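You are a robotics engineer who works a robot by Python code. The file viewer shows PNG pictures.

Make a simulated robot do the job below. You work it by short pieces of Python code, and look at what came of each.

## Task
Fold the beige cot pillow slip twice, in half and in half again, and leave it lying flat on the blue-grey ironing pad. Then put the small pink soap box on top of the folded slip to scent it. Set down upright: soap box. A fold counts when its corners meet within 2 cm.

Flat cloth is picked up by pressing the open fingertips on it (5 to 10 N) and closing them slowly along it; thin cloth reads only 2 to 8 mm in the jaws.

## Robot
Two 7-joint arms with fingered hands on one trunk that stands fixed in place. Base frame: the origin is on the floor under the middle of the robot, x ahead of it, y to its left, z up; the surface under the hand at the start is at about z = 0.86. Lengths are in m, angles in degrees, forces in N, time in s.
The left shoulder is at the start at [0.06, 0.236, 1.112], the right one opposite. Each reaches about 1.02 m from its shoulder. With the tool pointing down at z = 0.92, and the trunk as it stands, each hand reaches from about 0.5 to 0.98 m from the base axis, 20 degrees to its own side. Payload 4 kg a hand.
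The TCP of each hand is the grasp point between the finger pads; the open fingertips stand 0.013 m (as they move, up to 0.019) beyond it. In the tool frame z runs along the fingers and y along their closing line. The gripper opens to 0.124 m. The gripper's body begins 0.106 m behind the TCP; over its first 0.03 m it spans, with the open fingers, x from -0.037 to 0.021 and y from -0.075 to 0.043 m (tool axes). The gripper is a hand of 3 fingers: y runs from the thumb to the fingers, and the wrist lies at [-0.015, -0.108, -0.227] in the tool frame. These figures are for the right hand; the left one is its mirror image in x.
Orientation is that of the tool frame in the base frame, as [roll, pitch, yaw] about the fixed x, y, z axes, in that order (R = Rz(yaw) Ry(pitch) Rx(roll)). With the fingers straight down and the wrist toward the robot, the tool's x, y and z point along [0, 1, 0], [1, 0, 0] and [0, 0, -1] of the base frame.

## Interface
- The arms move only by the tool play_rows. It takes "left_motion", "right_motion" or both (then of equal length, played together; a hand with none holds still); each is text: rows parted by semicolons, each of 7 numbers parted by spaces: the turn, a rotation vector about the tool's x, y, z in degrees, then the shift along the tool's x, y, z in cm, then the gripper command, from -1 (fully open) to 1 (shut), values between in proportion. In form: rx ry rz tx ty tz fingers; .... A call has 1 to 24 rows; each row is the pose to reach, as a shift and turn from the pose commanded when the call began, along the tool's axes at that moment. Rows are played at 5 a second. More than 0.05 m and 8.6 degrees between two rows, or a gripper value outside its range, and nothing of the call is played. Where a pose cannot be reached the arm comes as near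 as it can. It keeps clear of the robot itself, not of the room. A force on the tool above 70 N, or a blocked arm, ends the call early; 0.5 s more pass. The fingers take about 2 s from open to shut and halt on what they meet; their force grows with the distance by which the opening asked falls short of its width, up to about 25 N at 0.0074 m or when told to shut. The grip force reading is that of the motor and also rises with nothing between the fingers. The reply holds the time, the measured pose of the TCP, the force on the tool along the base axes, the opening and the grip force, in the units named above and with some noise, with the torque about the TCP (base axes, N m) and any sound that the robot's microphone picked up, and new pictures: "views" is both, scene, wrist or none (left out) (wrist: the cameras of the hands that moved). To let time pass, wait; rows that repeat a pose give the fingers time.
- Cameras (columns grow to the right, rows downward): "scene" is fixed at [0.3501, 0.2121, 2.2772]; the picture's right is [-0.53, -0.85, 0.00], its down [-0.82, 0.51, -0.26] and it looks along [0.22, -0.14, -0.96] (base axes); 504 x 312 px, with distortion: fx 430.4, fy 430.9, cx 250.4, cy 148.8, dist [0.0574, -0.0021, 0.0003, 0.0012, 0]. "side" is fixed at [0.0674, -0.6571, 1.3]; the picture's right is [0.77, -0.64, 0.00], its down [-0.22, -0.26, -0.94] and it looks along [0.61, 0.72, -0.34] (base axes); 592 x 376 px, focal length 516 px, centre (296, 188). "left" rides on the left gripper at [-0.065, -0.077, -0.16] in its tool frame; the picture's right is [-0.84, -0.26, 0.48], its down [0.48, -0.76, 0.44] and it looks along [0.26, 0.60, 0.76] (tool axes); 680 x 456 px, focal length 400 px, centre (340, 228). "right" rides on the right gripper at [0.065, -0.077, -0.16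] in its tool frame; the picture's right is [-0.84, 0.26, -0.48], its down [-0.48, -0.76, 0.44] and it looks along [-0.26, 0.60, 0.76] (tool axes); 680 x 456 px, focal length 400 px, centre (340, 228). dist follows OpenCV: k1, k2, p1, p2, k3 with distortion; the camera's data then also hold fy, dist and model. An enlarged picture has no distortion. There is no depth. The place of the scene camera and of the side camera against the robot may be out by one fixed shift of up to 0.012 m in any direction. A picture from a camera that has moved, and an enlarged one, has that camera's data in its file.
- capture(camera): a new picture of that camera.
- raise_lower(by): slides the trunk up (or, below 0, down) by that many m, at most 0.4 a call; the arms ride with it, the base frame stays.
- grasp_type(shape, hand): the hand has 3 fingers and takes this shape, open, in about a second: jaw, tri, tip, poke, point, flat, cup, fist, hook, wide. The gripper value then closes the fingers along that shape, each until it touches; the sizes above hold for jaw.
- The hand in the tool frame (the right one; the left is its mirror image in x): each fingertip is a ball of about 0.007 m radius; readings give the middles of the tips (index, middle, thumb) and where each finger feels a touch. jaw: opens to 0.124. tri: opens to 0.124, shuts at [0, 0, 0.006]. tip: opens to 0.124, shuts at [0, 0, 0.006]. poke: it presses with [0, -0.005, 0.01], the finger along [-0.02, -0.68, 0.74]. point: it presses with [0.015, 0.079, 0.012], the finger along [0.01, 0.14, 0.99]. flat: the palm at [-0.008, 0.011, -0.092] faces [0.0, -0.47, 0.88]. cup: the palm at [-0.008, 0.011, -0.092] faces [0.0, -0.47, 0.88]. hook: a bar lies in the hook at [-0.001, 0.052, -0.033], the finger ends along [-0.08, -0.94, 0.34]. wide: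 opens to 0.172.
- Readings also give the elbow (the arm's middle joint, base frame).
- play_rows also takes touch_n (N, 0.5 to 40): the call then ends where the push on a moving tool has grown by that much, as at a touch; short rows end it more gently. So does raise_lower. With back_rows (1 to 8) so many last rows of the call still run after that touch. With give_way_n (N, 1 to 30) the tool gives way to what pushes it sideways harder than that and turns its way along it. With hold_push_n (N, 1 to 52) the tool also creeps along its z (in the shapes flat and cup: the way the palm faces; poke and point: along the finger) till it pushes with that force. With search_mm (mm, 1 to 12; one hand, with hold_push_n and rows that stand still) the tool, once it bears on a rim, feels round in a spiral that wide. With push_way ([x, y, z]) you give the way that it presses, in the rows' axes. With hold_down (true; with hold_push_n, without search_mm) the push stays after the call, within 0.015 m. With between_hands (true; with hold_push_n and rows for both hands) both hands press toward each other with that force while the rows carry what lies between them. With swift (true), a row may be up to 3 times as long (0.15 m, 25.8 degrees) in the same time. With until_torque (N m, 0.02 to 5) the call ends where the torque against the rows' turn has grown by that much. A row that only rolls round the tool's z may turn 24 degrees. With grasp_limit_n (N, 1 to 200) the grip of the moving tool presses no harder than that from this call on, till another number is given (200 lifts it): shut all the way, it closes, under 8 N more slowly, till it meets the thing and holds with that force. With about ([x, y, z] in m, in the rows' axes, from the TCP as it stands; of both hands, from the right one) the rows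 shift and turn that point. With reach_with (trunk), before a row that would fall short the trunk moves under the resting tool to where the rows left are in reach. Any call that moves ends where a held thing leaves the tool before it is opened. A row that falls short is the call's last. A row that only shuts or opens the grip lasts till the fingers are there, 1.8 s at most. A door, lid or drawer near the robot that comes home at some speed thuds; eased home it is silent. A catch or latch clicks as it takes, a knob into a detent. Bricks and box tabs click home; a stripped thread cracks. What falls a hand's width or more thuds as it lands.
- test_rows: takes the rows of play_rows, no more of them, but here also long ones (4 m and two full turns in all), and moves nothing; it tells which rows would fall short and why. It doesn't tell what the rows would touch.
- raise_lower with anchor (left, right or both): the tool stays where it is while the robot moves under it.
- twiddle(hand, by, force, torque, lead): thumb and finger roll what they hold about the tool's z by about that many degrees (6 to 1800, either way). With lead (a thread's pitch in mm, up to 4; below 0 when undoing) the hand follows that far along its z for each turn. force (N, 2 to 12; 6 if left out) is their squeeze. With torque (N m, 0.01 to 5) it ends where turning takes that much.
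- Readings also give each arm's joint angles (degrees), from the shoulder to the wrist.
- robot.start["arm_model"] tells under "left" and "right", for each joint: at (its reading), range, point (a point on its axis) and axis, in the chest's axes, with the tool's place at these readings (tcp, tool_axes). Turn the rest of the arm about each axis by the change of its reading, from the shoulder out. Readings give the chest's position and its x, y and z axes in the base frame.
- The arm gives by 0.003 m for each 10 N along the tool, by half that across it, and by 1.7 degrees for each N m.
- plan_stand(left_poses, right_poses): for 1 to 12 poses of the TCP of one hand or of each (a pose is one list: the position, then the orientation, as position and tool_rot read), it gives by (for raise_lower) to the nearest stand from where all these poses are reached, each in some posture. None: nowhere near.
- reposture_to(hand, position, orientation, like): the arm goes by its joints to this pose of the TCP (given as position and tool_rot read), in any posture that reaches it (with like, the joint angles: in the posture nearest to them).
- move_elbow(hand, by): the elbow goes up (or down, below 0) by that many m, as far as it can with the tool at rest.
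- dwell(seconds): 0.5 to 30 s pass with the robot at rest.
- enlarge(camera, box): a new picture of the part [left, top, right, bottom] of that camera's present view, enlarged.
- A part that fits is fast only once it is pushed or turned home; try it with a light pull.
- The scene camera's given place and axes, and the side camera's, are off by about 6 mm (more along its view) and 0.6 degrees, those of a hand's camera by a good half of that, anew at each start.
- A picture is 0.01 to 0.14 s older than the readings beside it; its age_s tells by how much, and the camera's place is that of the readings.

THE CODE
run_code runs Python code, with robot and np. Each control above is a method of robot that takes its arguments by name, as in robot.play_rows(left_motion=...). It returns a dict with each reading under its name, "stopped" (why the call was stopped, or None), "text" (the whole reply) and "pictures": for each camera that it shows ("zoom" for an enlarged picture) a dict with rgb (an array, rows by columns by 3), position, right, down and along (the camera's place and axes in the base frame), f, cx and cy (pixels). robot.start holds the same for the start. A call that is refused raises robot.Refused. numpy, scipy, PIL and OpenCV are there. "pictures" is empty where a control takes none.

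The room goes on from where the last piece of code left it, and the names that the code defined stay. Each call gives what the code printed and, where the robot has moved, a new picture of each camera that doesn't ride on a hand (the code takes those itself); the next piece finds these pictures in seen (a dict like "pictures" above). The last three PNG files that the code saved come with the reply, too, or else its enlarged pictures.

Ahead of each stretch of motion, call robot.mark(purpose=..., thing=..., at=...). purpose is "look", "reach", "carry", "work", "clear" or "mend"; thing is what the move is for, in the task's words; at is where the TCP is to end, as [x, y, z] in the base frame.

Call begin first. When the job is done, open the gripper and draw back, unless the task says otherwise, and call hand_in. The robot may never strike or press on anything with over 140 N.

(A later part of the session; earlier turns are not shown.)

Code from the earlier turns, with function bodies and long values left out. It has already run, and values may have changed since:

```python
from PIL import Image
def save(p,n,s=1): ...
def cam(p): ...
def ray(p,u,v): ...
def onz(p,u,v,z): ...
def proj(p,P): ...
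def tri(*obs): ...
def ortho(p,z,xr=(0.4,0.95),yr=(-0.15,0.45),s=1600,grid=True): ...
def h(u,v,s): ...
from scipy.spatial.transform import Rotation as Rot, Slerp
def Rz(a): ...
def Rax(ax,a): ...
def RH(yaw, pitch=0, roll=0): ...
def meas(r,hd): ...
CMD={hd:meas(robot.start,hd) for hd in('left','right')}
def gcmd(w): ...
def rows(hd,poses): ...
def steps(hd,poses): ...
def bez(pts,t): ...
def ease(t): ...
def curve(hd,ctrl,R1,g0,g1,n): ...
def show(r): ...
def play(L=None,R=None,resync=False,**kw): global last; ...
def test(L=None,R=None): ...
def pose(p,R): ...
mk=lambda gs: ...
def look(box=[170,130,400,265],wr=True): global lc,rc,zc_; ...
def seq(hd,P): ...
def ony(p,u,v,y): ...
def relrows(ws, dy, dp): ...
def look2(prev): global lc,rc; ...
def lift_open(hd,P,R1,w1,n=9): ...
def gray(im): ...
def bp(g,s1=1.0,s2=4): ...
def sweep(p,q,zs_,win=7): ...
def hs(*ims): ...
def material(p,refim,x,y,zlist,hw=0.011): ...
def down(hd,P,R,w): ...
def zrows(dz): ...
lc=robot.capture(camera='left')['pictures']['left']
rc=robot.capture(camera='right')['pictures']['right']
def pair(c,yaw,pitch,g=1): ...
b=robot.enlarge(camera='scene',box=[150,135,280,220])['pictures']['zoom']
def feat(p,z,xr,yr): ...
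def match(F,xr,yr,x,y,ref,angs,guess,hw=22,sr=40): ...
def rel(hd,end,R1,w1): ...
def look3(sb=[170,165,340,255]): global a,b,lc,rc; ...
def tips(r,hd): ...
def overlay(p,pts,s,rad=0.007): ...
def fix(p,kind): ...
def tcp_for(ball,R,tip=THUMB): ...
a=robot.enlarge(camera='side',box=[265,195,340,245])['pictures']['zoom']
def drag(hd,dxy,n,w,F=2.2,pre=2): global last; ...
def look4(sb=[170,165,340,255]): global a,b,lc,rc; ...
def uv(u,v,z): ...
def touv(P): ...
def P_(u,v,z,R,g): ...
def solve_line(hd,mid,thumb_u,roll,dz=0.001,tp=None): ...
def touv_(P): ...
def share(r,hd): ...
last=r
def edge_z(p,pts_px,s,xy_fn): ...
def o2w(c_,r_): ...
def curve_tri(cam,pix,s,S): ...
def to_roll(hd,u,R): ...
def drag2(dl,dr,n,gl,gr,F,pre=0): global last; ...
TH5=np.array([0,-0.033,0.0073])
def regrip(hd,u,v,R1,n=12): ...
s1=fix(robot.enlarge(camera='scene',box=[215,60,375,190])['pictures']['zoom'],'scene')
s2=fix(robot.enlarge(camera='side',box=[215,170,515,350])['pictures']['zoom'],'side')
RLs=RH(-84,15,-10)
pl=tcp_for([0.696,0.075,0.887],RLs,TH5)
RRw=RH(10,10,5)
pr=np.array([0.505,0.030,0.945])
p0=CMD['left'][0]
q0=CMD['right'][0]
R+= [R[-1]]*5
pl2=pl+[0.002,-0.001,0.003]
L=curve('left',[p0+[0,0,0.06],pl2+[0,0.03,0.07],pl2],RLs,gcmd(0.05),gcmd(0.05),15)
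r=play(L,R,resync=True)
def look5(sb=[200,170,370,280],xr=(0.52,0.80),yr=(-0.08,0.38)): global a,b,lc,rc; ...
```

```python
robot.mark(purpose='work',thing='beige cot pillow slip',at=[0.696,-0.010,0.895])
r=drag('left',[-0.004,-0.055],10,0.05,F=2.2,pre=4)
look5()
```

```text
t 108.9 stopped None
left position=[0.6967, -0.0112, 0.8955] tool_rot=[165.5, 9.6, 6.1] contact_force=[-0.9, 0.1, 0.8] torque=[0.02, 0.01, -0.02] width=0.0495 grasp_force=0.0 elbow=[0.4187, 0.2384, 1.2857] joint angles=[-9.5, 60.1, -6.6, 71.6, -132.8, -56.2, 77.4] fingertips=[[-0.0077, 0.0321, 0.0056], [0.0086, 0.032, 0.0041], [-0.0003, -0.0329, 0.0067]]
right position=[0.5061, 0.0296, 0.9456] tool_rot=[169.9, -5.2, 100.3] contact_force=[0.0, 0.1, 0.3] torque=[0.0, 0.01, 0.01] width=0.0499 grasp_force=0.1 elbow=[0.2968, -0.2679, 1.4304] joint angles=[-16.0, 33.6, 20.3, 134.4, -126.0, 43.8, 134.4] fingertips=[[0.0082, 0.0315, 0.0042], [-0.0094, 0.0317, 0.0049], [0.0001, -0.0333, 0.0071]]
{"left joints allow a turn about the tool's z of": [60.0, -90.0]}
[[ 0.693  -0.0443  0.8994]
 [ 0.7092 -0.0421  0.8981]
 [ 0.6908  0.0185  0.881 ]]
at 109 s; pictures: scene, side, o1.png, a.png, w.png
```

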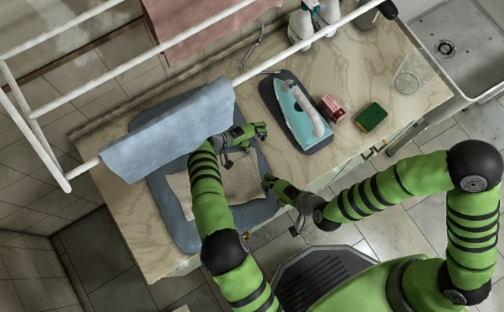

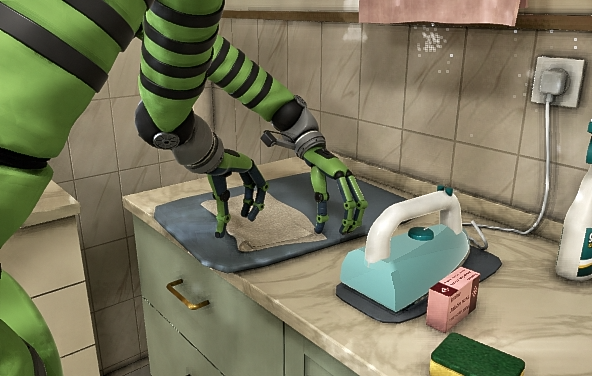

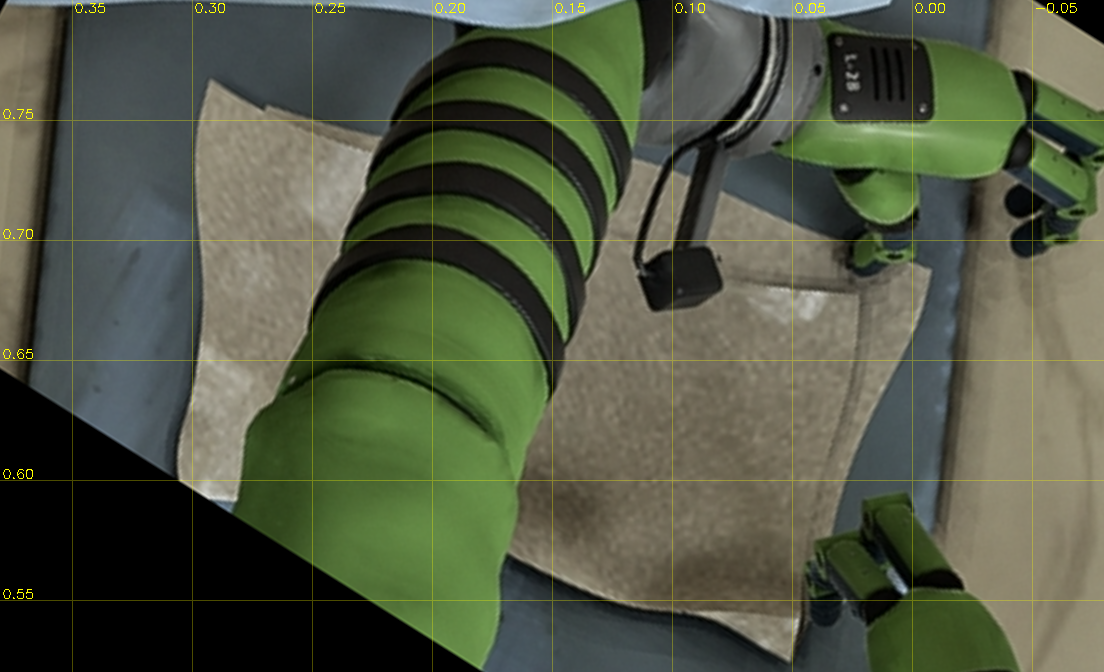

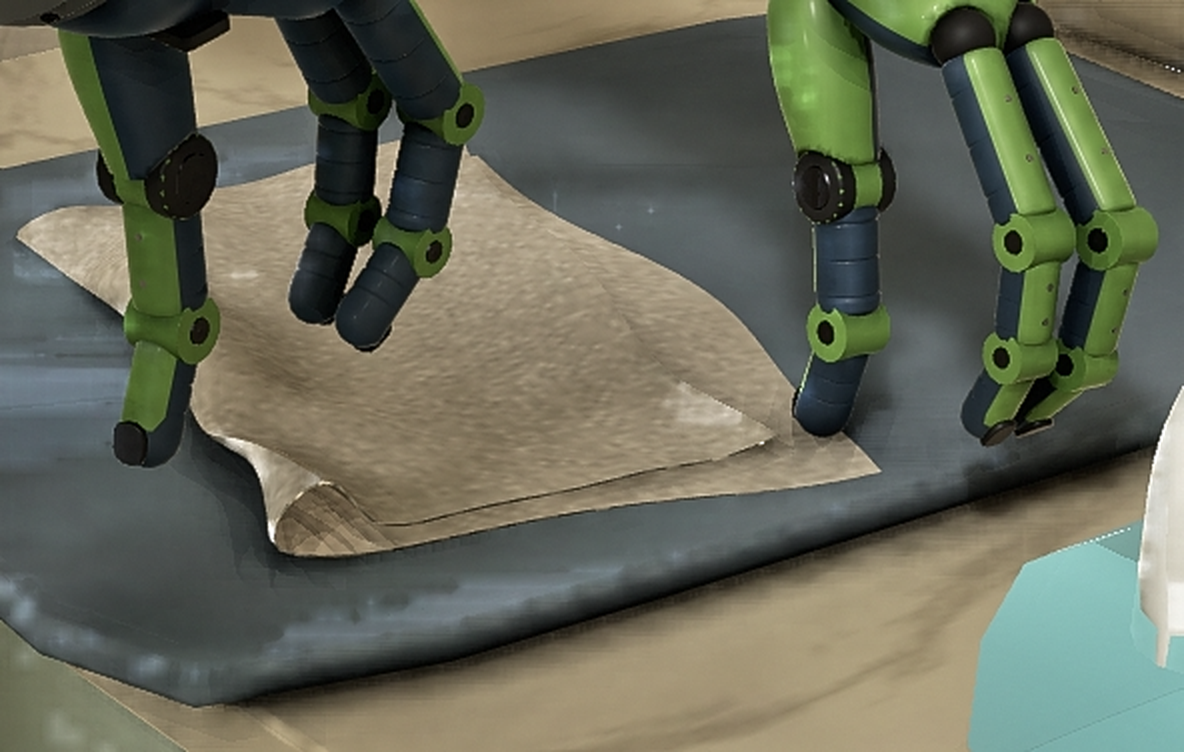

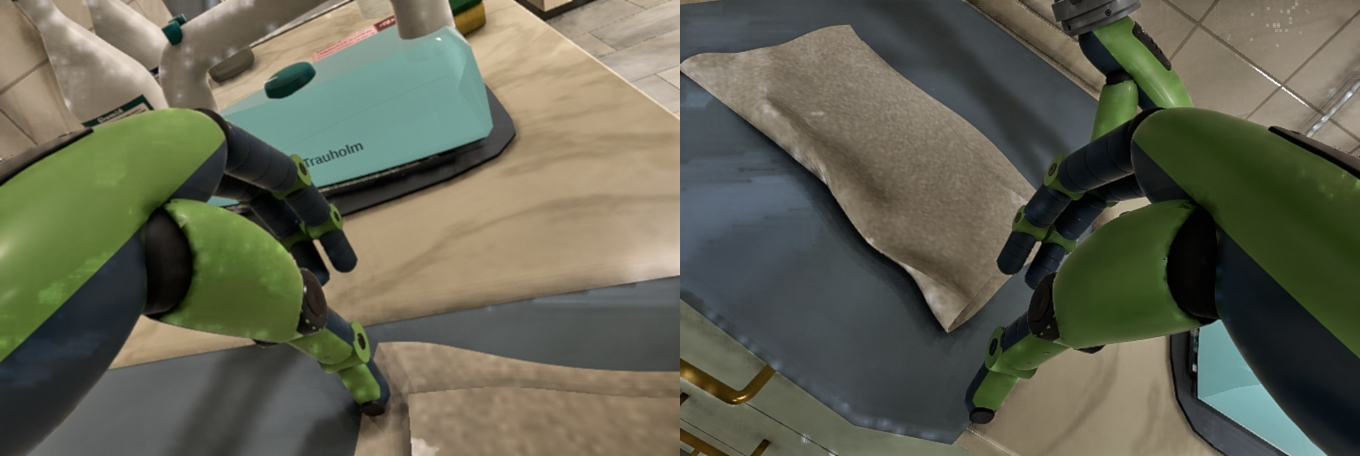

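```python
robot.mark(purpose='work',thing='beige cot pillow slip',at=[0.695,-0.042,0.895])
r=drag('left',[-0.001,-0.031],7,0.05,F=2.4,pre=1)
look5([240,185,360,261])
```

```text
t 111.2 stopped None
left position=[0.6961, -0.0428, 0.893] tool_rot=[165.8, 9.6, 6.3] contact_force=[0.9, 0.7, 2.9] torque=[0.1, -0.01, 0.01] width=0.0513 grasp_force=0.1 elbow=[0.4174, 0.2186, 1.2798] joint angles=[-12.0, 61.6, -6.5, 70.6, -131.9, -54.7, 78.8] fingertips=[[-0.0077, 0.0321, 0.0056], [0.0086, 0.032, 0.0041], [0.0004, -0.0333, 0.0067]]
right position=[0.506, 0.0296, 0.9456] tool_rot=[169.9, -5.2, 100.3] contact_force=[-0.2, 0.0, -0.4] torque=[0.02, -0.02, 0.0] width=0.0499 grasp_force=0.1 elbow=[0.2968, -0.2679, 1.4304] joint angles=[-16.0, 33.6, 20.3, 134.4, -126.0, 43.8, 134.4] fingertips=[[0.0082, 0.0315, 0.0042], [-0.0094, 0.0317, 0.0049], [0.0001, -0.0333, 0.0071]]
{"left joints allow a turn about the tool's z of": [50.0, -90.0]}
[[ 0.6925 -0.0759  0.8967]
 [ 0.7087 -0.0736  0.8954]
 [ 0.6907 -0.0126  0.8785]]
at 111 s; pictures: scene, side, o1.png, a.png, w.png
```

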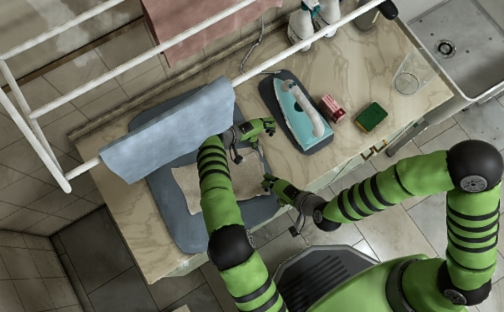

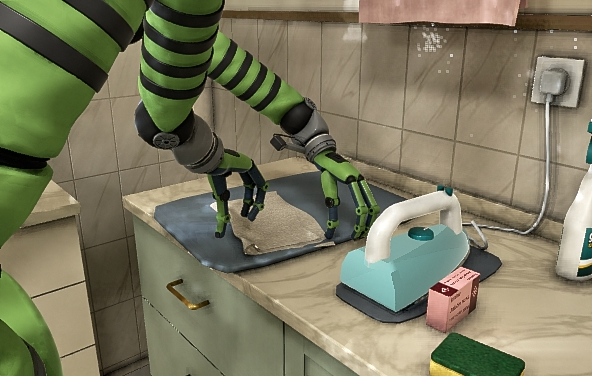

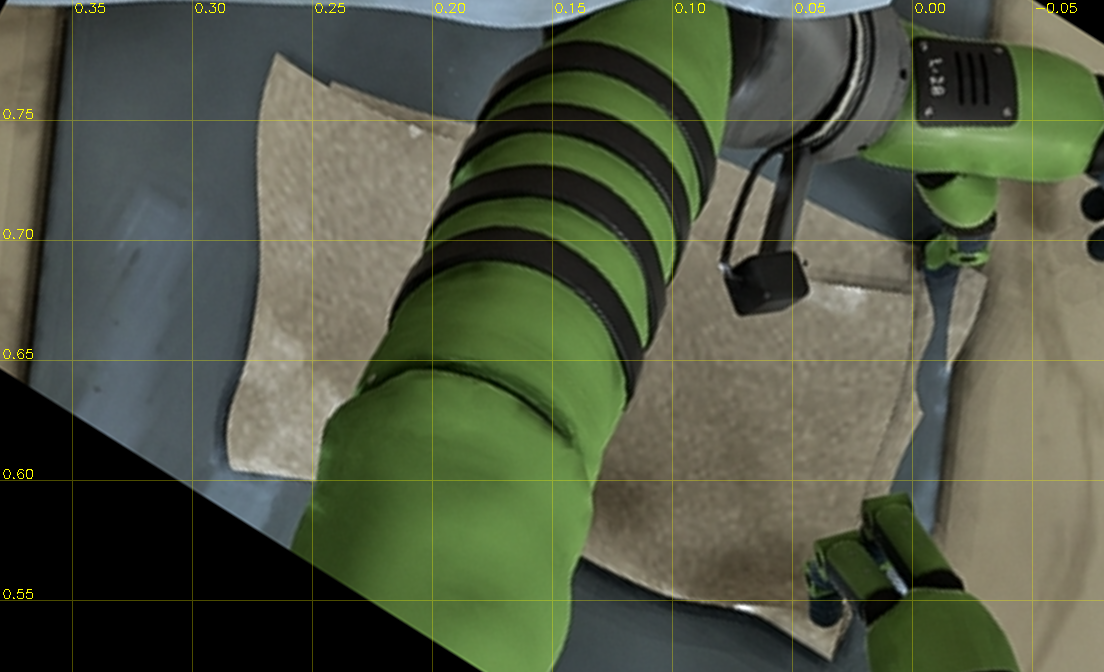

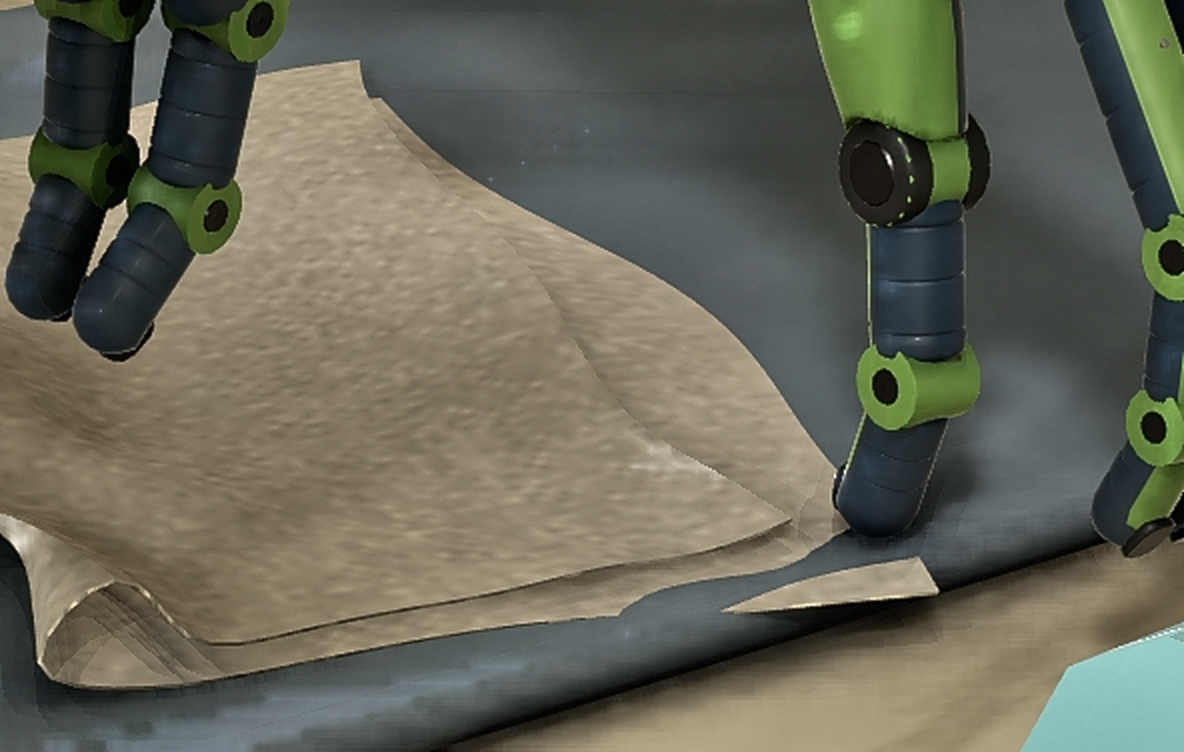

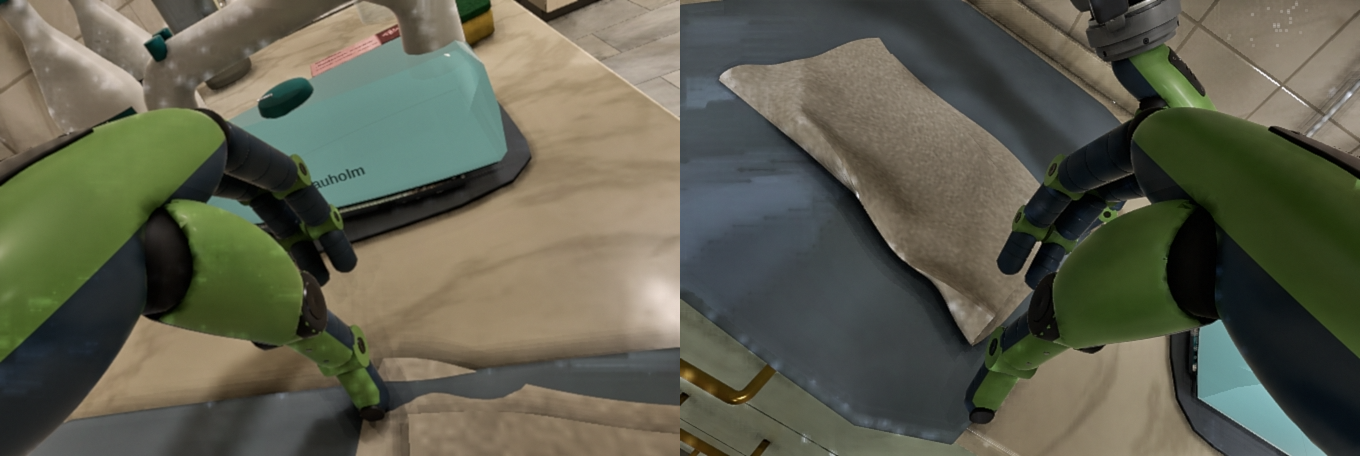

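```python
z1=fix(robot.enlarge(camera='left',box=[340,325,540,456])['pictures']['zoom'],'left'); save(z1,'z1.png',1.5)
z3=fix(robot.enlarge(camera='scene',box=[228,135,278,166])['pictures']['zoom'],'scene'); save(z3,'z3.png',2)
Image.fromarray(ortho(rc,0.876,(0.50,0.82),(-0.04,0.33),2400)).save('o2.png')
def sc(x,y,z=0.875): 
    u=proj(b,[x,y,z]); return (b,u[0],u[1])
print('BR',tri((a,*h(938,593,2)),sc(0.6835,-0.031)))
print('TR',tri((a,*h(791,521,2)),sc(0.678,0.001)))
print('TL',tri((a,*h(359,61,2)),sc(0.7775,0.265)))
print('BL',tri((a,*h(381,98,2)),sc(0.766,0.2425)))
```

```text
BR (array([ 0.68529075, -0.03238498,  0.86862215]), [0.0005, 0.0005])
TR (array([6.78240636e-01, 8.13209045e-04, 8.73982236e-01]), [0.0001, 0.0001])
TL (array([0.77853066, 0.26514215, 0.8713771 ]), [0.0, 0.0])
BL (array([0.76728878, 0.2425028 , 0.87090335]), [0.0002, 0.0002])
at 111 s; pictures: z1.png, z3.png, o2.png
```

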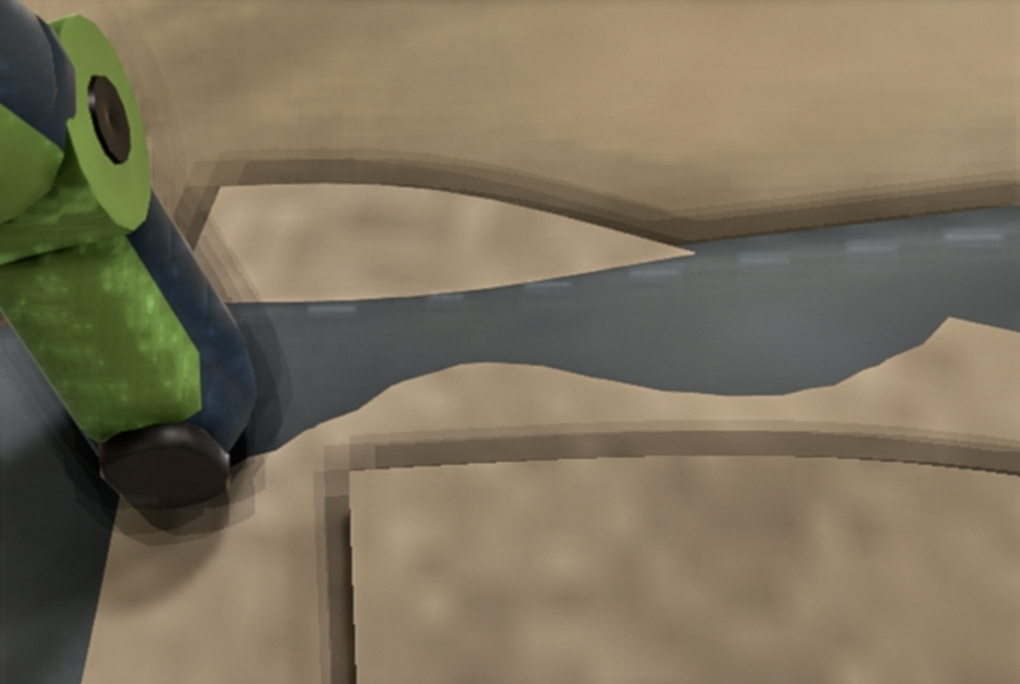

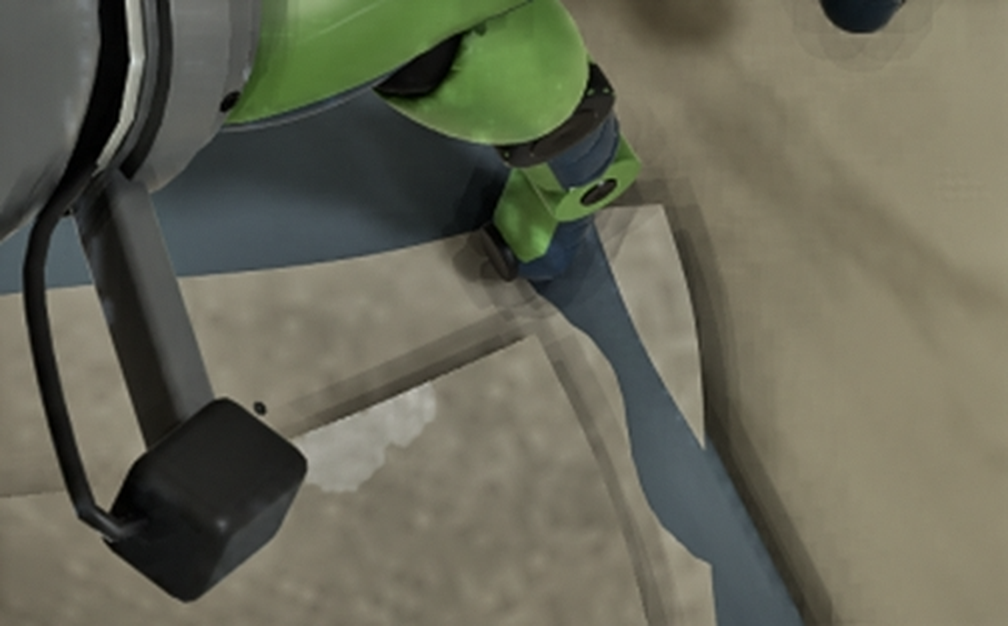

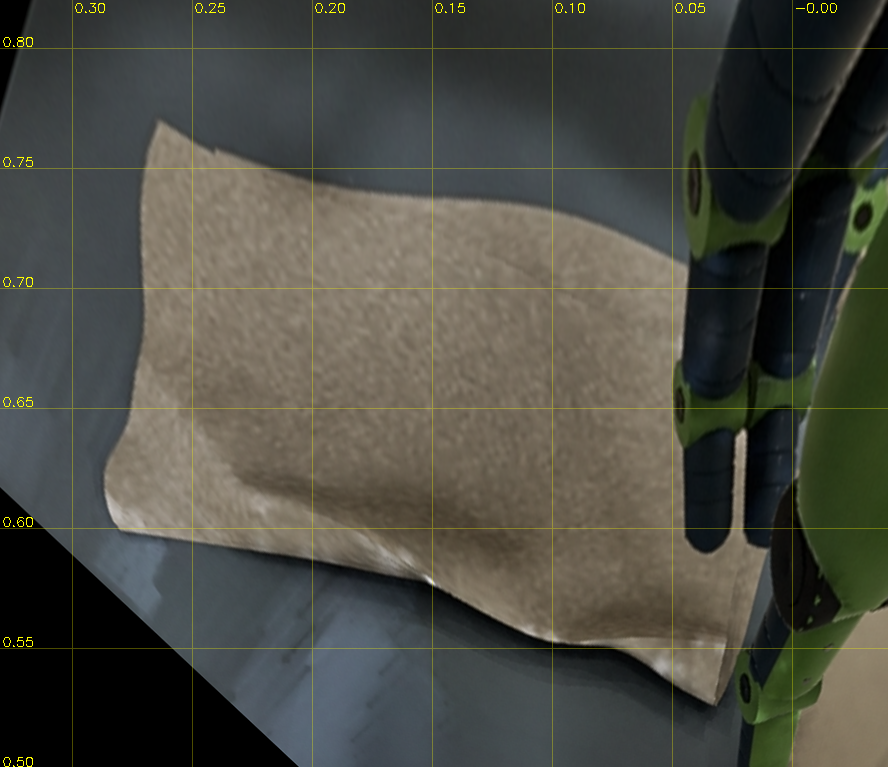

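```python
CMD['left']=meas(last,'left'); p0=CMD['left'][0]
pl=tcp_for([0.663,0.034,0.887],RLs,TH5)
L=curve('left',[p0+[0,0,0.022],pl+[0,0,0.015],pl],RLs,gcmd(0.05),gcmd(0.05),6)
robot.mark(purpose='work',thing='beige cot pillow slip',at=[float(x) for x in pl+[0.008,-0.036,-0.005]])
r=play(L,resync=True); print(tips(r,'left').round(4))
r=drag('left',[0.008,-0.036],8,0.05,F=2.0,pre=3)
look5([240,185,360,261])
```

```text
t 112.9 stopped None
left position=[0.6688, 0.0057, 0.9025] tool_rot=[164.4, 9.7, 5.6] contact_force=[-0.2, -0.4, -1.3] torque=[0.03, 0.02, 0.01] width=0.0497 grasp_force=0.1 elbow=[0.4083, 0.2579, 1.3079] joint angles=[-8.6, 55.5, -6.6, 79.9, -130.7, -55.1, 72.6] fingertips=[[-0.0077, 0.0321, 0.0056], [0.0086, 0.032, 0.0041], [0.0, -0.0337, 0.0069]]
right position=[0.5061, 0.0297, 0.9456] tool_rot=[169.9, -5.2, 100.3] contact_force=[-0.2, -0.5, 0.4] torque=[0.03, -0.01, 0.02] width=0.0499 grasp_force=0.0 elbow=[0.2968, -0.2679, 1.4304] joint angles=[-16.0, 33.6, 20.3, 134.4, -126.0, 43.8, 134.4] fingertips=[[0.0082, 0.0315, 0.0042], [-0.0094, 0.0317, 0.0049], [0.0001, -0.0333, 0.0071]]
{"left joints allow a turn about the tool's z of": [90.0, -100.0]}
[[ 0.665  -0.0273  0.907 ]
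 [ 0.6811 -0.0252  0.9056]
 [ 0.6632  0.0359  0.887 ]]
t 115.8 stopped None
left position=[0.6758, -0.0295, 0.8947] tool_rot=[164.8, 9.7, 5.5] contact_force=[-0.7, 1.5, 2.4] torque=[0.11, 0.01, -0.02] width=0.0513 grasp_force=0.0 elbow=[0.4136, 0.2318, 1.2961] joint angles=[-11.3, 58.7, -6.6, 76.4, -129.9, -54.0, 74.8] fingertips=[[-0.0077, 0.0321, 0.0056], [0.0086, 0.032, 0.0041], [-0.0006, -0.0349, 0.0068]]
right position=[0.506, 0.0297, 0.9456] tool_rot=[169.9, -5.2, 100.3] contact_force=[0.0, -0.6, -0.5] torque=[0.0, -0.03, -0.05] width=0.0499 grasp_force=0.0 elbow=[0.2968, -0.2679, 1.4304] joint angles=[-16.0, 33.6, 20.3, 134.4, -126.0, 43.8, 134.4] fingertips=[[0.0082, 0.0315, 0.0042], [-0.0094, 0.0317, 0.0049], [0.0001, -0.0333, 0.0071]]
{"left joints allow a turn about the tool's z of": [70.0, -90.0]}
[[ 0.6719 -0.0625  0.899 ]
 [ 0.688  -0.0604  0.8976]
 [ 0.6695  0.0019  0.8793]]
at 116 s; pictures: scene, side, o1.png, a.png, w.png
```

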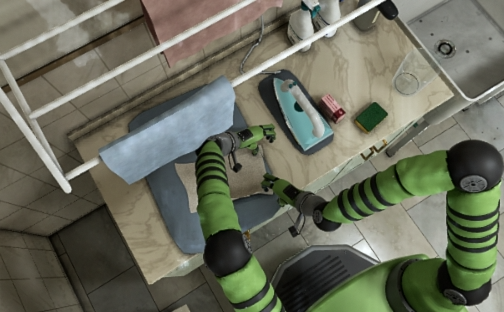

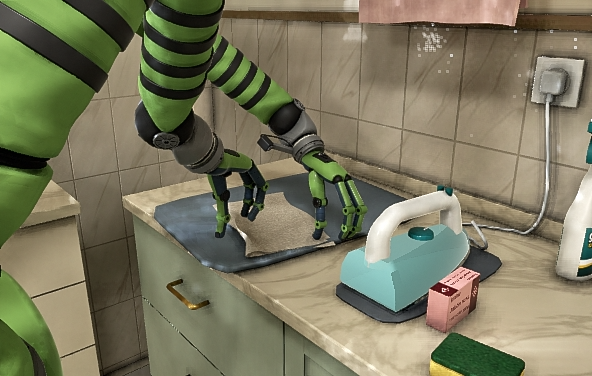

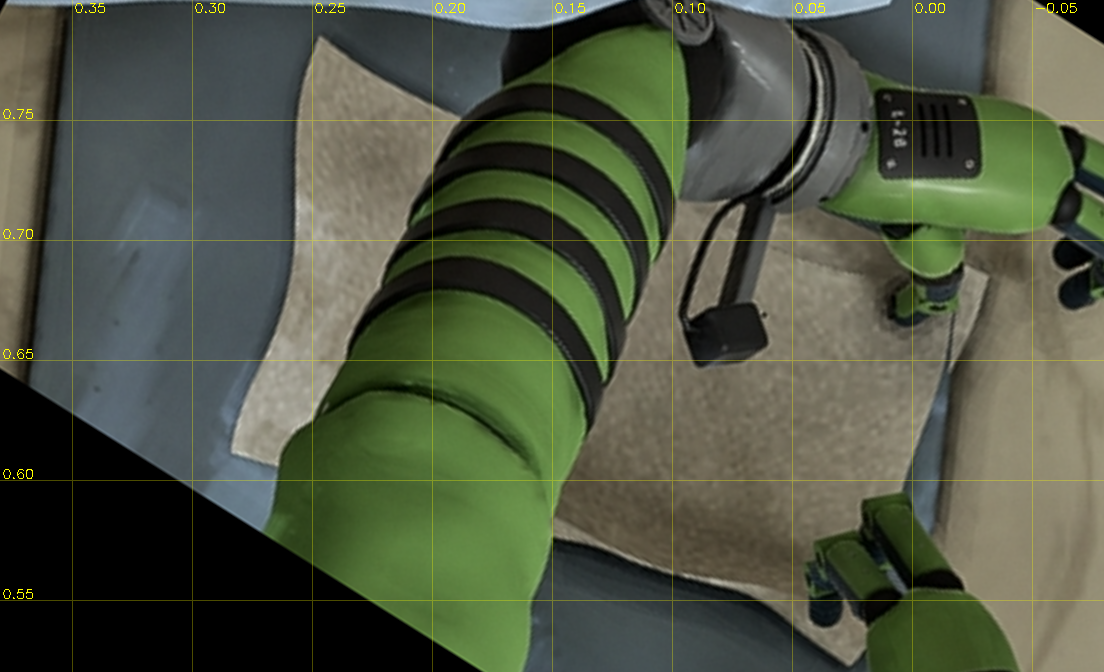

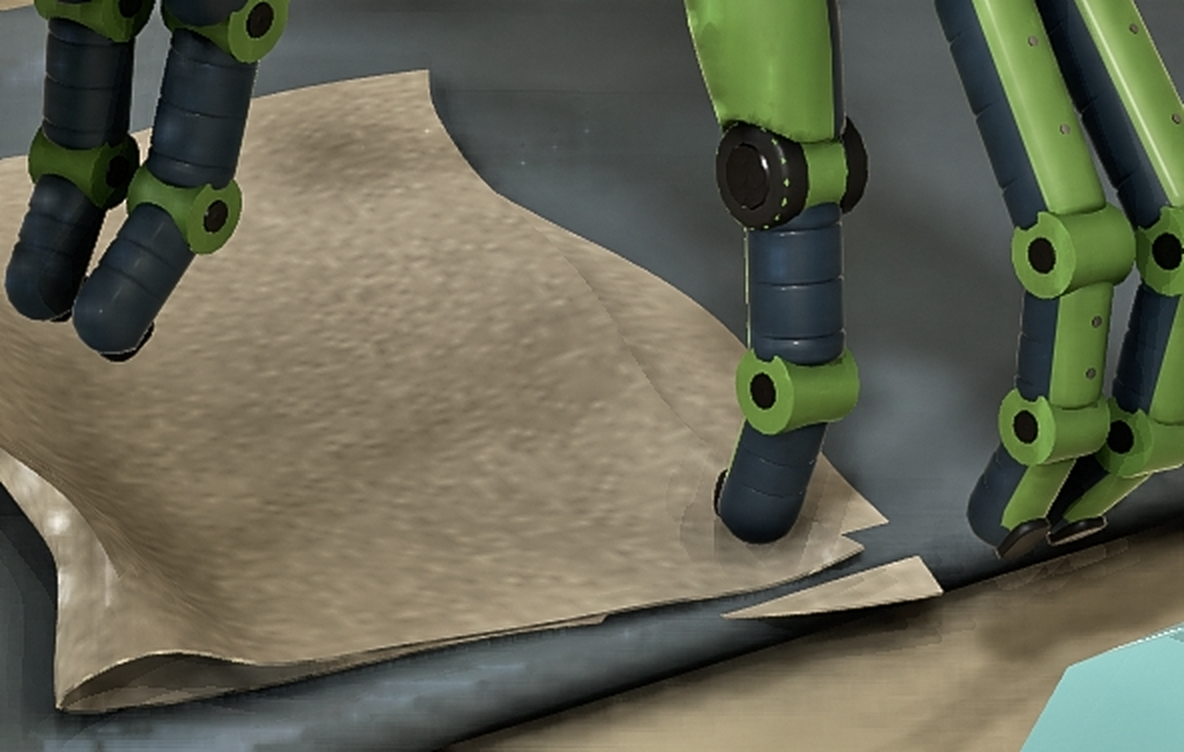

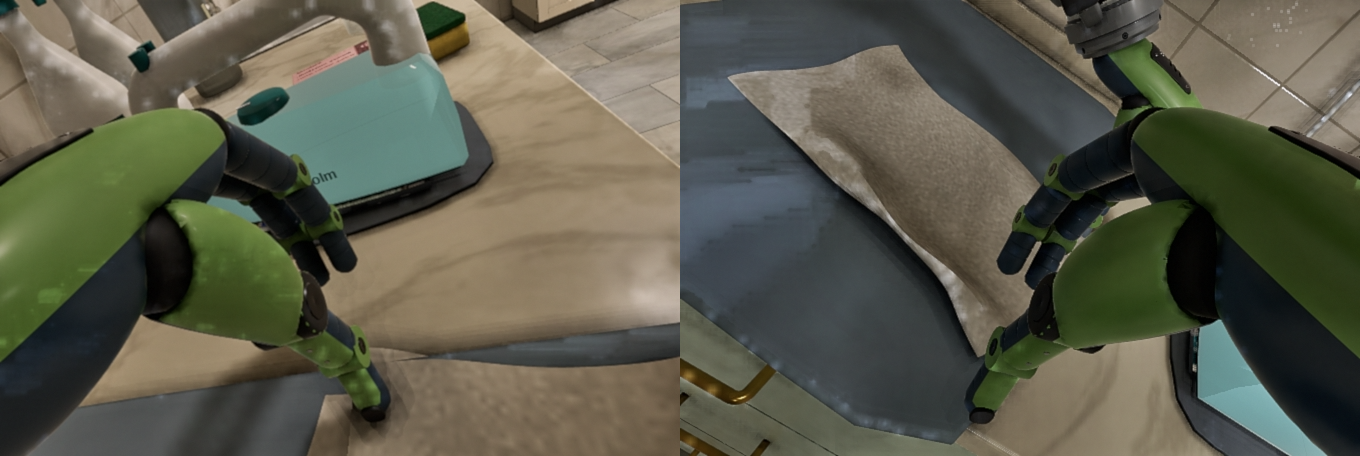

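```python
print('TR',tri((a,*h(864,548,2)),sc(0.681,-0.017)), onz(a,*h(864,548,2),0.874))
print('TL',tri((a,*h(428,71,2)),sc(0.784,0.2475)))
print('CR',onz(a,*h(57,709,2),0.874))
def pose(p,R): return [float(x) for x in p]+[float(x) for x in Rot.from_matrix(R).as_euler('xyz',degrees=True)]
for yaw,pit,rol in [(-84,15,-10),(-84,15,0),(-105,15,0),(-105,25,0),(-105,0,-10),(-100,30,-8)]:
    print('--',yaw,pit,rol); test(L=[(np.array([0.757,0.215,0.90]),RH(yaw,pit,rol),gcmd(0.05))])
for p,R_ in [([0.56,0.04,0.89],RH(65,10,-10)),([0.58,0.15,0.99],RH(70,0,-10)),([0.62,0.26,0.90],RH(70,-20,-10))]:
    print('--R',p); test(R=[(np.array(p),R_,gcmd(0.05))])
```

```text
TR (array([ 0.68107108, -0.01707443,  0.87394715]), [0.0001, 0.0001]) [ 0.68086209 -0.0171353   0.874     ]
TL (array([0.78522516, 0.24734112, 0.8720941 ]), [0.0005, 0.0005])
CR [0.52429084 0.02739929 0.874     ]
-- -84 15 -10
L steps [0.258 0.588]
every row is in reach
left fingertips at the last pose, as now bent (base frame): [[0.753, 0.183, 0.903], [0.77, 0.184, 0.9], [0.75, 0.247, 0.882]]
-- -84 15 0
L steps [0.258 9.714]
every row is in reach
left fingertips at the last pose, as now bent (base frame): [[0.752, 0.183, 0.902], [0.769, 0.184, 0.902], [0.753, 0.247, 0.882]]
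-- -105 15 0
L steps [ 0.258 22.673]
every row is in reach
left fingertips at the last pose, as now bent (base frame): [[0.741, 0.186, 0.902], [0.757, 0.182, 0.902], [0.765, 0.246, 0.882]]
-- -105 25 0
L steps [ 0.258 23.961]
left hand would fall short: row 1 (row 1: the arm is stretched; short by 0.014 m and 1.0 degrees; no clear posture reaches the last pose from here; it does with the tool turned by [16.0, -24.0, 9.0] degrees about the base axes; with reach_with the robot looks for a place from which the rows are in reach)
left fingertips at the last pose, as now bent (base frame): [[0.741, 0.187, 0.907], [0.758, 0.183, 0.907], [0.764, 0.243, 0.877]]
-- -105 0 -10
L steps [ 0.258 27.488]
left hand would fall short: row 1 (row 1: the arm is stretched; short by 0.018 m and 2.0 degrees; no clear posture reaches the last pose from here; it does with the tool turned by [15.0, -26.0, -4.0] degrees about the base axes; with reach_with the robot looks for a place from which the rows are in reach)
left fingertips at the last pose, as now bent (base frame): [[0.74, 0.187, 0.895], [0.756, 0.182, 0.892], [0.764, 0.25, 0.891]]
-- -100 30 -8
L steps [ 0.258 19.755]
left hand would fall short: row 1 (row 1: the arm is stretched; short by 0.027 m and 2.0 degrees; no clear posture reaches the last pose from here; it does with the tool turned by [19.0, -22.0, 8.0] degrees about the base axes; with reach_with the robot looks for a place from which the rows are in reach)
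left fingertips at the last pose, as now bent (base frame): [[0.745, 0.187, 0.911], [0.762, 0.184, 0.909], [0.758, 0.242, 0.875]]
--R [0.56, 0.04, 0.89]
R steps [ 0.078 56.611]
every row is in reach
right fingertips at the last pose, as now bent (base frame): [[0.566, 0.074, 0.888], [0.581, 0.067, 0.891], [0.548, 0.012, 0.876]]
--R [0.58, 0.15, 0.99]
R steps [ 0.148 61.768]
every row is in reach
right fingertips at the last pose, as now bent (base frame): [[0.584, 0.184, 0.982], [0.599, 0.178, 0.985], [0.569, 0.12, 0.982]]
--R [0.62, 0.26, 0.9]
R steps [ 0.261 66.636]
right hand would fall short: row 1 (row 1: the arm would meet the other arm; short by 0.084 m and 22.0 degrees; the last pose is in reach with the trunk moved by 0.1 m; with reach_with the robot looks for a place from which the rows are in reach)
right fingertips at the last pose, as now bent (base frame): [[0.624, 0.29, 0.881], [0.64, 0.284, 0.884], [0.607, 0.23, 0.903]]
at 116 s; pictures: scene, side
```

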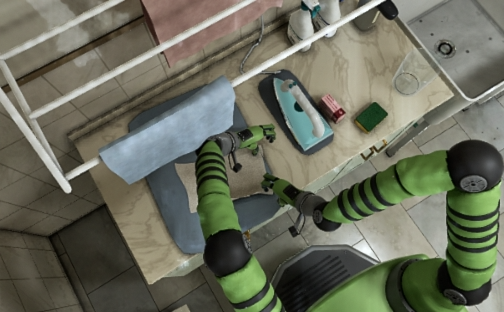

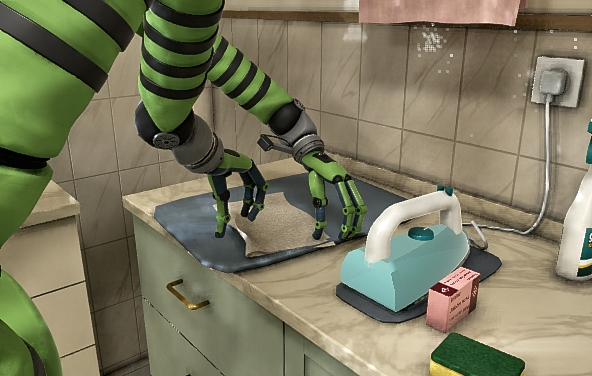

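```python
g=gcmd(0.02)
for Ll,Rr in [(RH(-90,10,-5),RH(65,5,-10)),(RH(-95,10,0),RH(65,15,-10)),(RH(-90,10,-5),RH(50,10,0)),(RH(-95,20,0),RH(70,0,0))]:
    test(L=[(np.array([0.70,0.04,0.98]),RH(-98,0,-8),g),(np.array([0.735,0.15,0.99]),RH(-95,5,-6),g),(np.array([0.76,0.225,0.895]),Ll,g)],
         R=[(np.array([0.565,0.04,0.89]),RH(65,10,-10),g),(np.array([0.60,0.17,0.98]),RH(65,10,-10),g),(np.array([0.625,0.26,0.895]),Rr,g)])
    print()
```

```text
L steps [ 0.124 21.869]
R steps [ 0.162 56.611]
every row is in reach
left fingertips at the last pose, as now bent (base frame): [[0.752, 0.193, 0.895], [0.769, 0.193, 0.893], [0.758, 0.259, 0.88]]
right fingertips at the last pose, as now bent (base frame): [[0.631, 0.294, 0.889], [0.647, 0.287, 0.892], [0.612, 0.231, 0.883]]

L steps [ 0.124 21.869]
R steps [ 0.162 56.611]
every row is in reach
left fingertips at the last pose, as now bent (base frame): [[0.749, 0.194, 0.894], [0.766, 0.192, 0.894], [0.762, 0.258, 0.88]]
right fingertips at the last pose, as now bent (base frame): [[0.631, 0.294, 0.895], [0.646, 0.287, 0.898], [0.614, 0.233, 0.878]]

L steps [ 0.124 21.869]
R steps [ 0.162 56.611]
every row is in reach
left fingertips at the last pose, as now bent (base frame): [[0.752, 0.193, 0.895], [0.769, 0.193, 0.893], [0.758, 0.259, 0.88]]
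right fingertips at the last pose, as now bent (base frame): [[0.639, 0.291, 0.893], [0.652, 0.28, 0.893], [0.604, 0.237, 0.88]]

L steps [ 0.124 21.869]
R steps [ 0.162 56.611]
every row is in reach
left fingertips at the last pose, as now bent (base frame): [[0.749, 0.194, 0.899], [0.766, 0.193, 0.899], [0.762, 0.256, 0.874]]
right fingertips at the last pose, as now bent (base frame): [[0.628, 0.294, 0.888], [0.644, 0.288, 0.888], [0.613, 0.23, 0.886]]
at 116 s; pictures: scene, side
```

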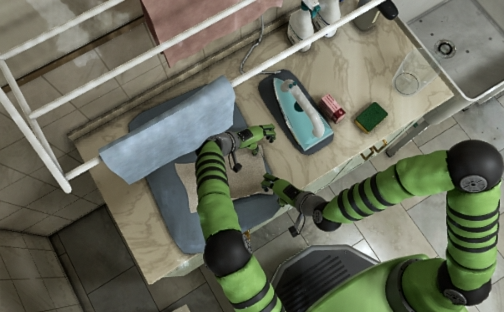

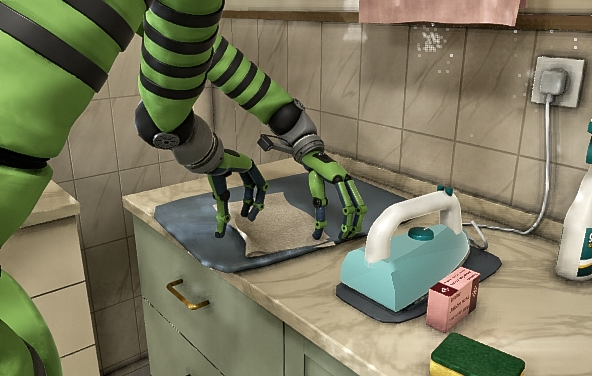

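```python
CMD['left']=meas(last,'left'); p0=CMD['left'][0]
RLt=RH(-80,17,-4)
pl=tcp_for([0.757,0.238,0.888],RLt,TH5)
L=curve('left',[p0+[0,0.01,0.05],pl+[-0.01,-0.03,0.05],pl],RLt,gcmd(0.05),gcmd(0.05),11)
robot.mark(purpose='work',thing='beige cot pillow slip',at=[float(x) for x in pl+[-0.020,0.005,-0.006]])
r=play(L,resync=True); print(tips(r,'left').round(4))
r=drag('left',[-0.020,0.005],6,0.05,F=2.2,pre=4)
look5([220,170,340,246])
z1=fix(robot.enlarge(camera='right',box=[100,0,340,160])['pictures']['zoom'],'right'); save(z1,'o1.png',1.5)
```

```text
t 118.6 stopped None
left position=[0.7649, 0.2119, 0.9018] tool_rot=[162.8, 4.4, 10.1] contact_force=[0.1, -0.6, -0.7] torque=[0.0, -0.01, 0.01] width=0.0499 grasp_force=0.1 elbow=[0.4241, 0.3363, 1.2397] joint angles=[6.3, 61.4, -12.2, 55.8, -132.1, -72.6, 69.7] fingertips=[[-0.0077, 0.0321, 0.0056], [0.0086, 0.032, 0.0041], [0.0009, -0.0323, 0.0075]]
right position=[0.506, 0.0301, 0.9456] tool_rot=[169.9, -5.1, 100.2] contact_force=[0.0, -0.4, 0.0] torque=[0.03, -0.02, -0.01] width=0.0499 grasp_force=0.2 elbow=[0.2977, -0.2635, 1.4312] joint angles=[-15.9, 33.7, 20.3, 134.4, -126.1, 43.8, 134.5] fingertips=[[0.0082, 0.0315, 0.0042], [-0.0094, 0.0317, 0.0049], [0.0001, -0.0333, 0.0071]]
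{"left joints allow a turn about the tool's z of": [30.0, -110.0]}
[[0.7633 0.1788 0.9065]
 [0.7793 0.1822 0.9067]
 [0.7595 0.24   0.8851]]
t 121.3 stopped None
left position=[0.7442, 0.2166, 0.8973] tool_rot=[162.9, 4.3, 10.1] contact_force=[1.2, -0.8, 1.7] torque=[0.05, -0.01, -0.01] width=0.0496 grasp_force=0.1 elbow=[0.4141, 0.3399, 1.2614] joint angles=[6.4, 58.2, -12.4, 62.7, -131.6, -70.5, 66.3] fingertips=[[-0.0077, 0.0321, 0.0056], [0.0086, 0.032, 0.0041], [0.0009, -0.0323, 0.0075]]
right position=[0.506, 0.0301, 0.9455] tool_rot=[169.9, -5.1, 100.2] contact_force=[0.2, -0.2, 0.1] torque=[0.01, 0.04, 0.02] width=0.0499 grasp_force=0.0 elbow=[0.2977, -0.2635, 1.4312] joint angles=[-15.9, 33.7, 20.3, 134.4, -126.1, 43.8, 134.4] fingertips=[[0.0082, 0.0315, 0.0042], [-0.0094, 0.0317, 0.0049], [0.0001, -0.0333, 0.0071]]
{"left joints allow a turn about the tool's z of": [40.0, -110.0]}
[[0.7426 0.1835 0.902 ]
 [0.7586 0.1869 0.9021]
 [0.7388 0.2448 0.8806]]
at 121 s; pictures: scene, side, a.png, w.png, o1.png
```

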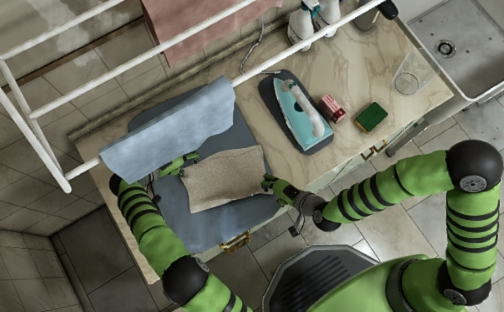

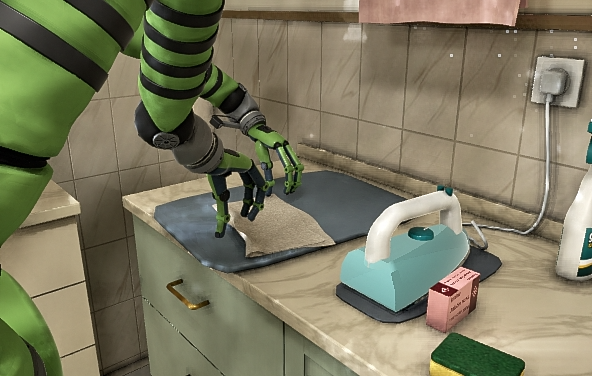

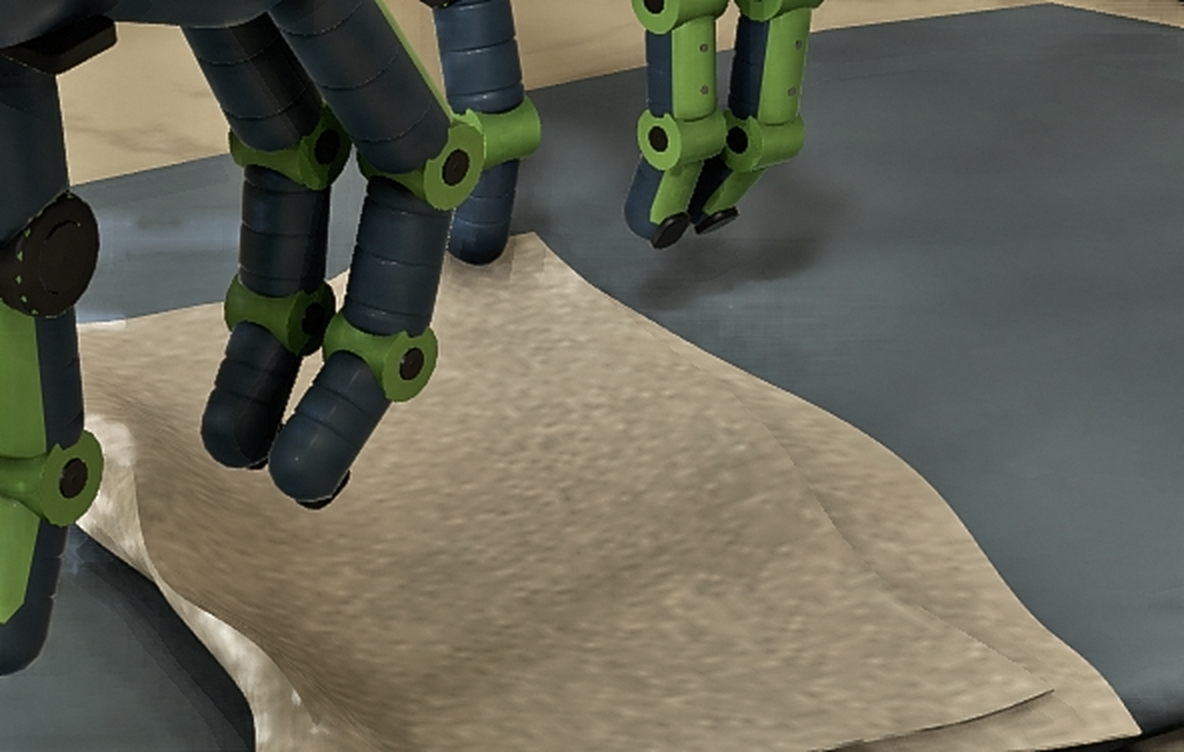

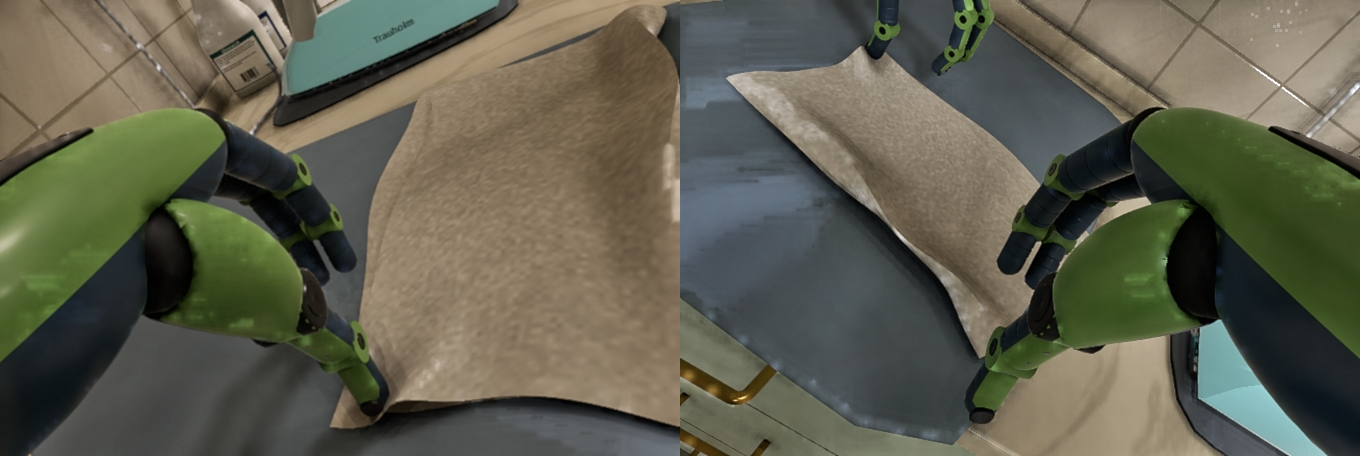

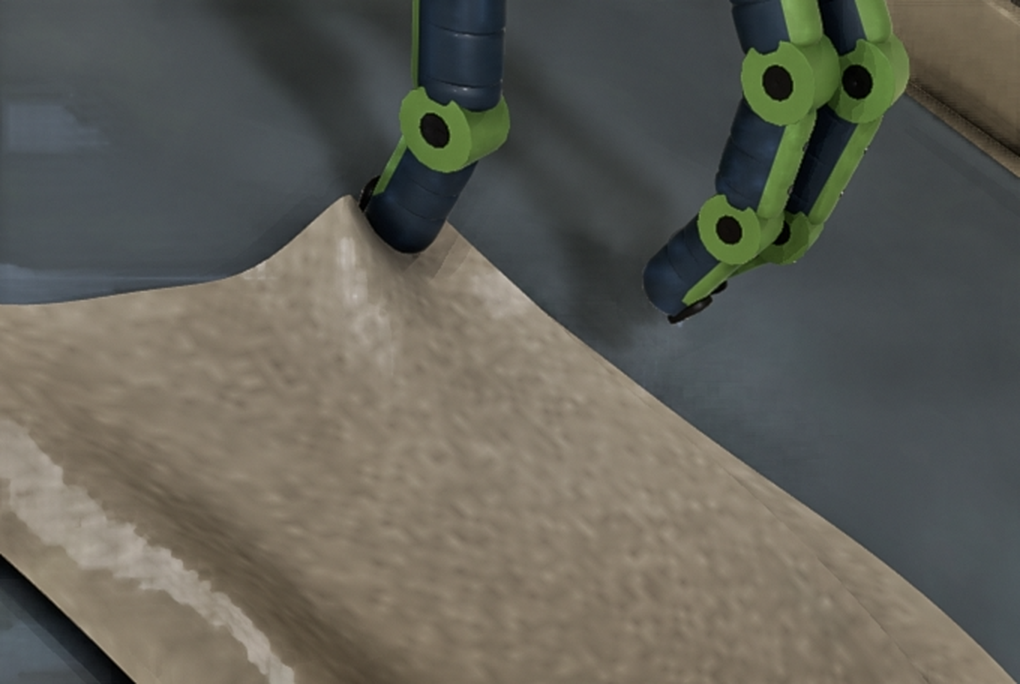

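```python
z1=fix(robot.enlarge(camera='left',box=[310,356,460,456])['pictures']['zoom'],'left'); save(z1,'z1.png',1.5)
Image.fromarray(ortho(b,0.873,(0.50,0.82),(-0.06,0.33),2400)).save('o2.png')
z2=fix(robot.enlarge(camera='side',box=[280,215,350,260])['pictures']['zoom'],'side'); save(z2,'z2.png',2)
print('TL',tri((a,*h(534,233,2)),(lc,330,428)))
```

```text
TL (array([0.76228102, 0.25244326, 0.87288096]), [0.0004, 0.0004])
at 121 s; pictures: z1.png, o2.png, z2.png
```

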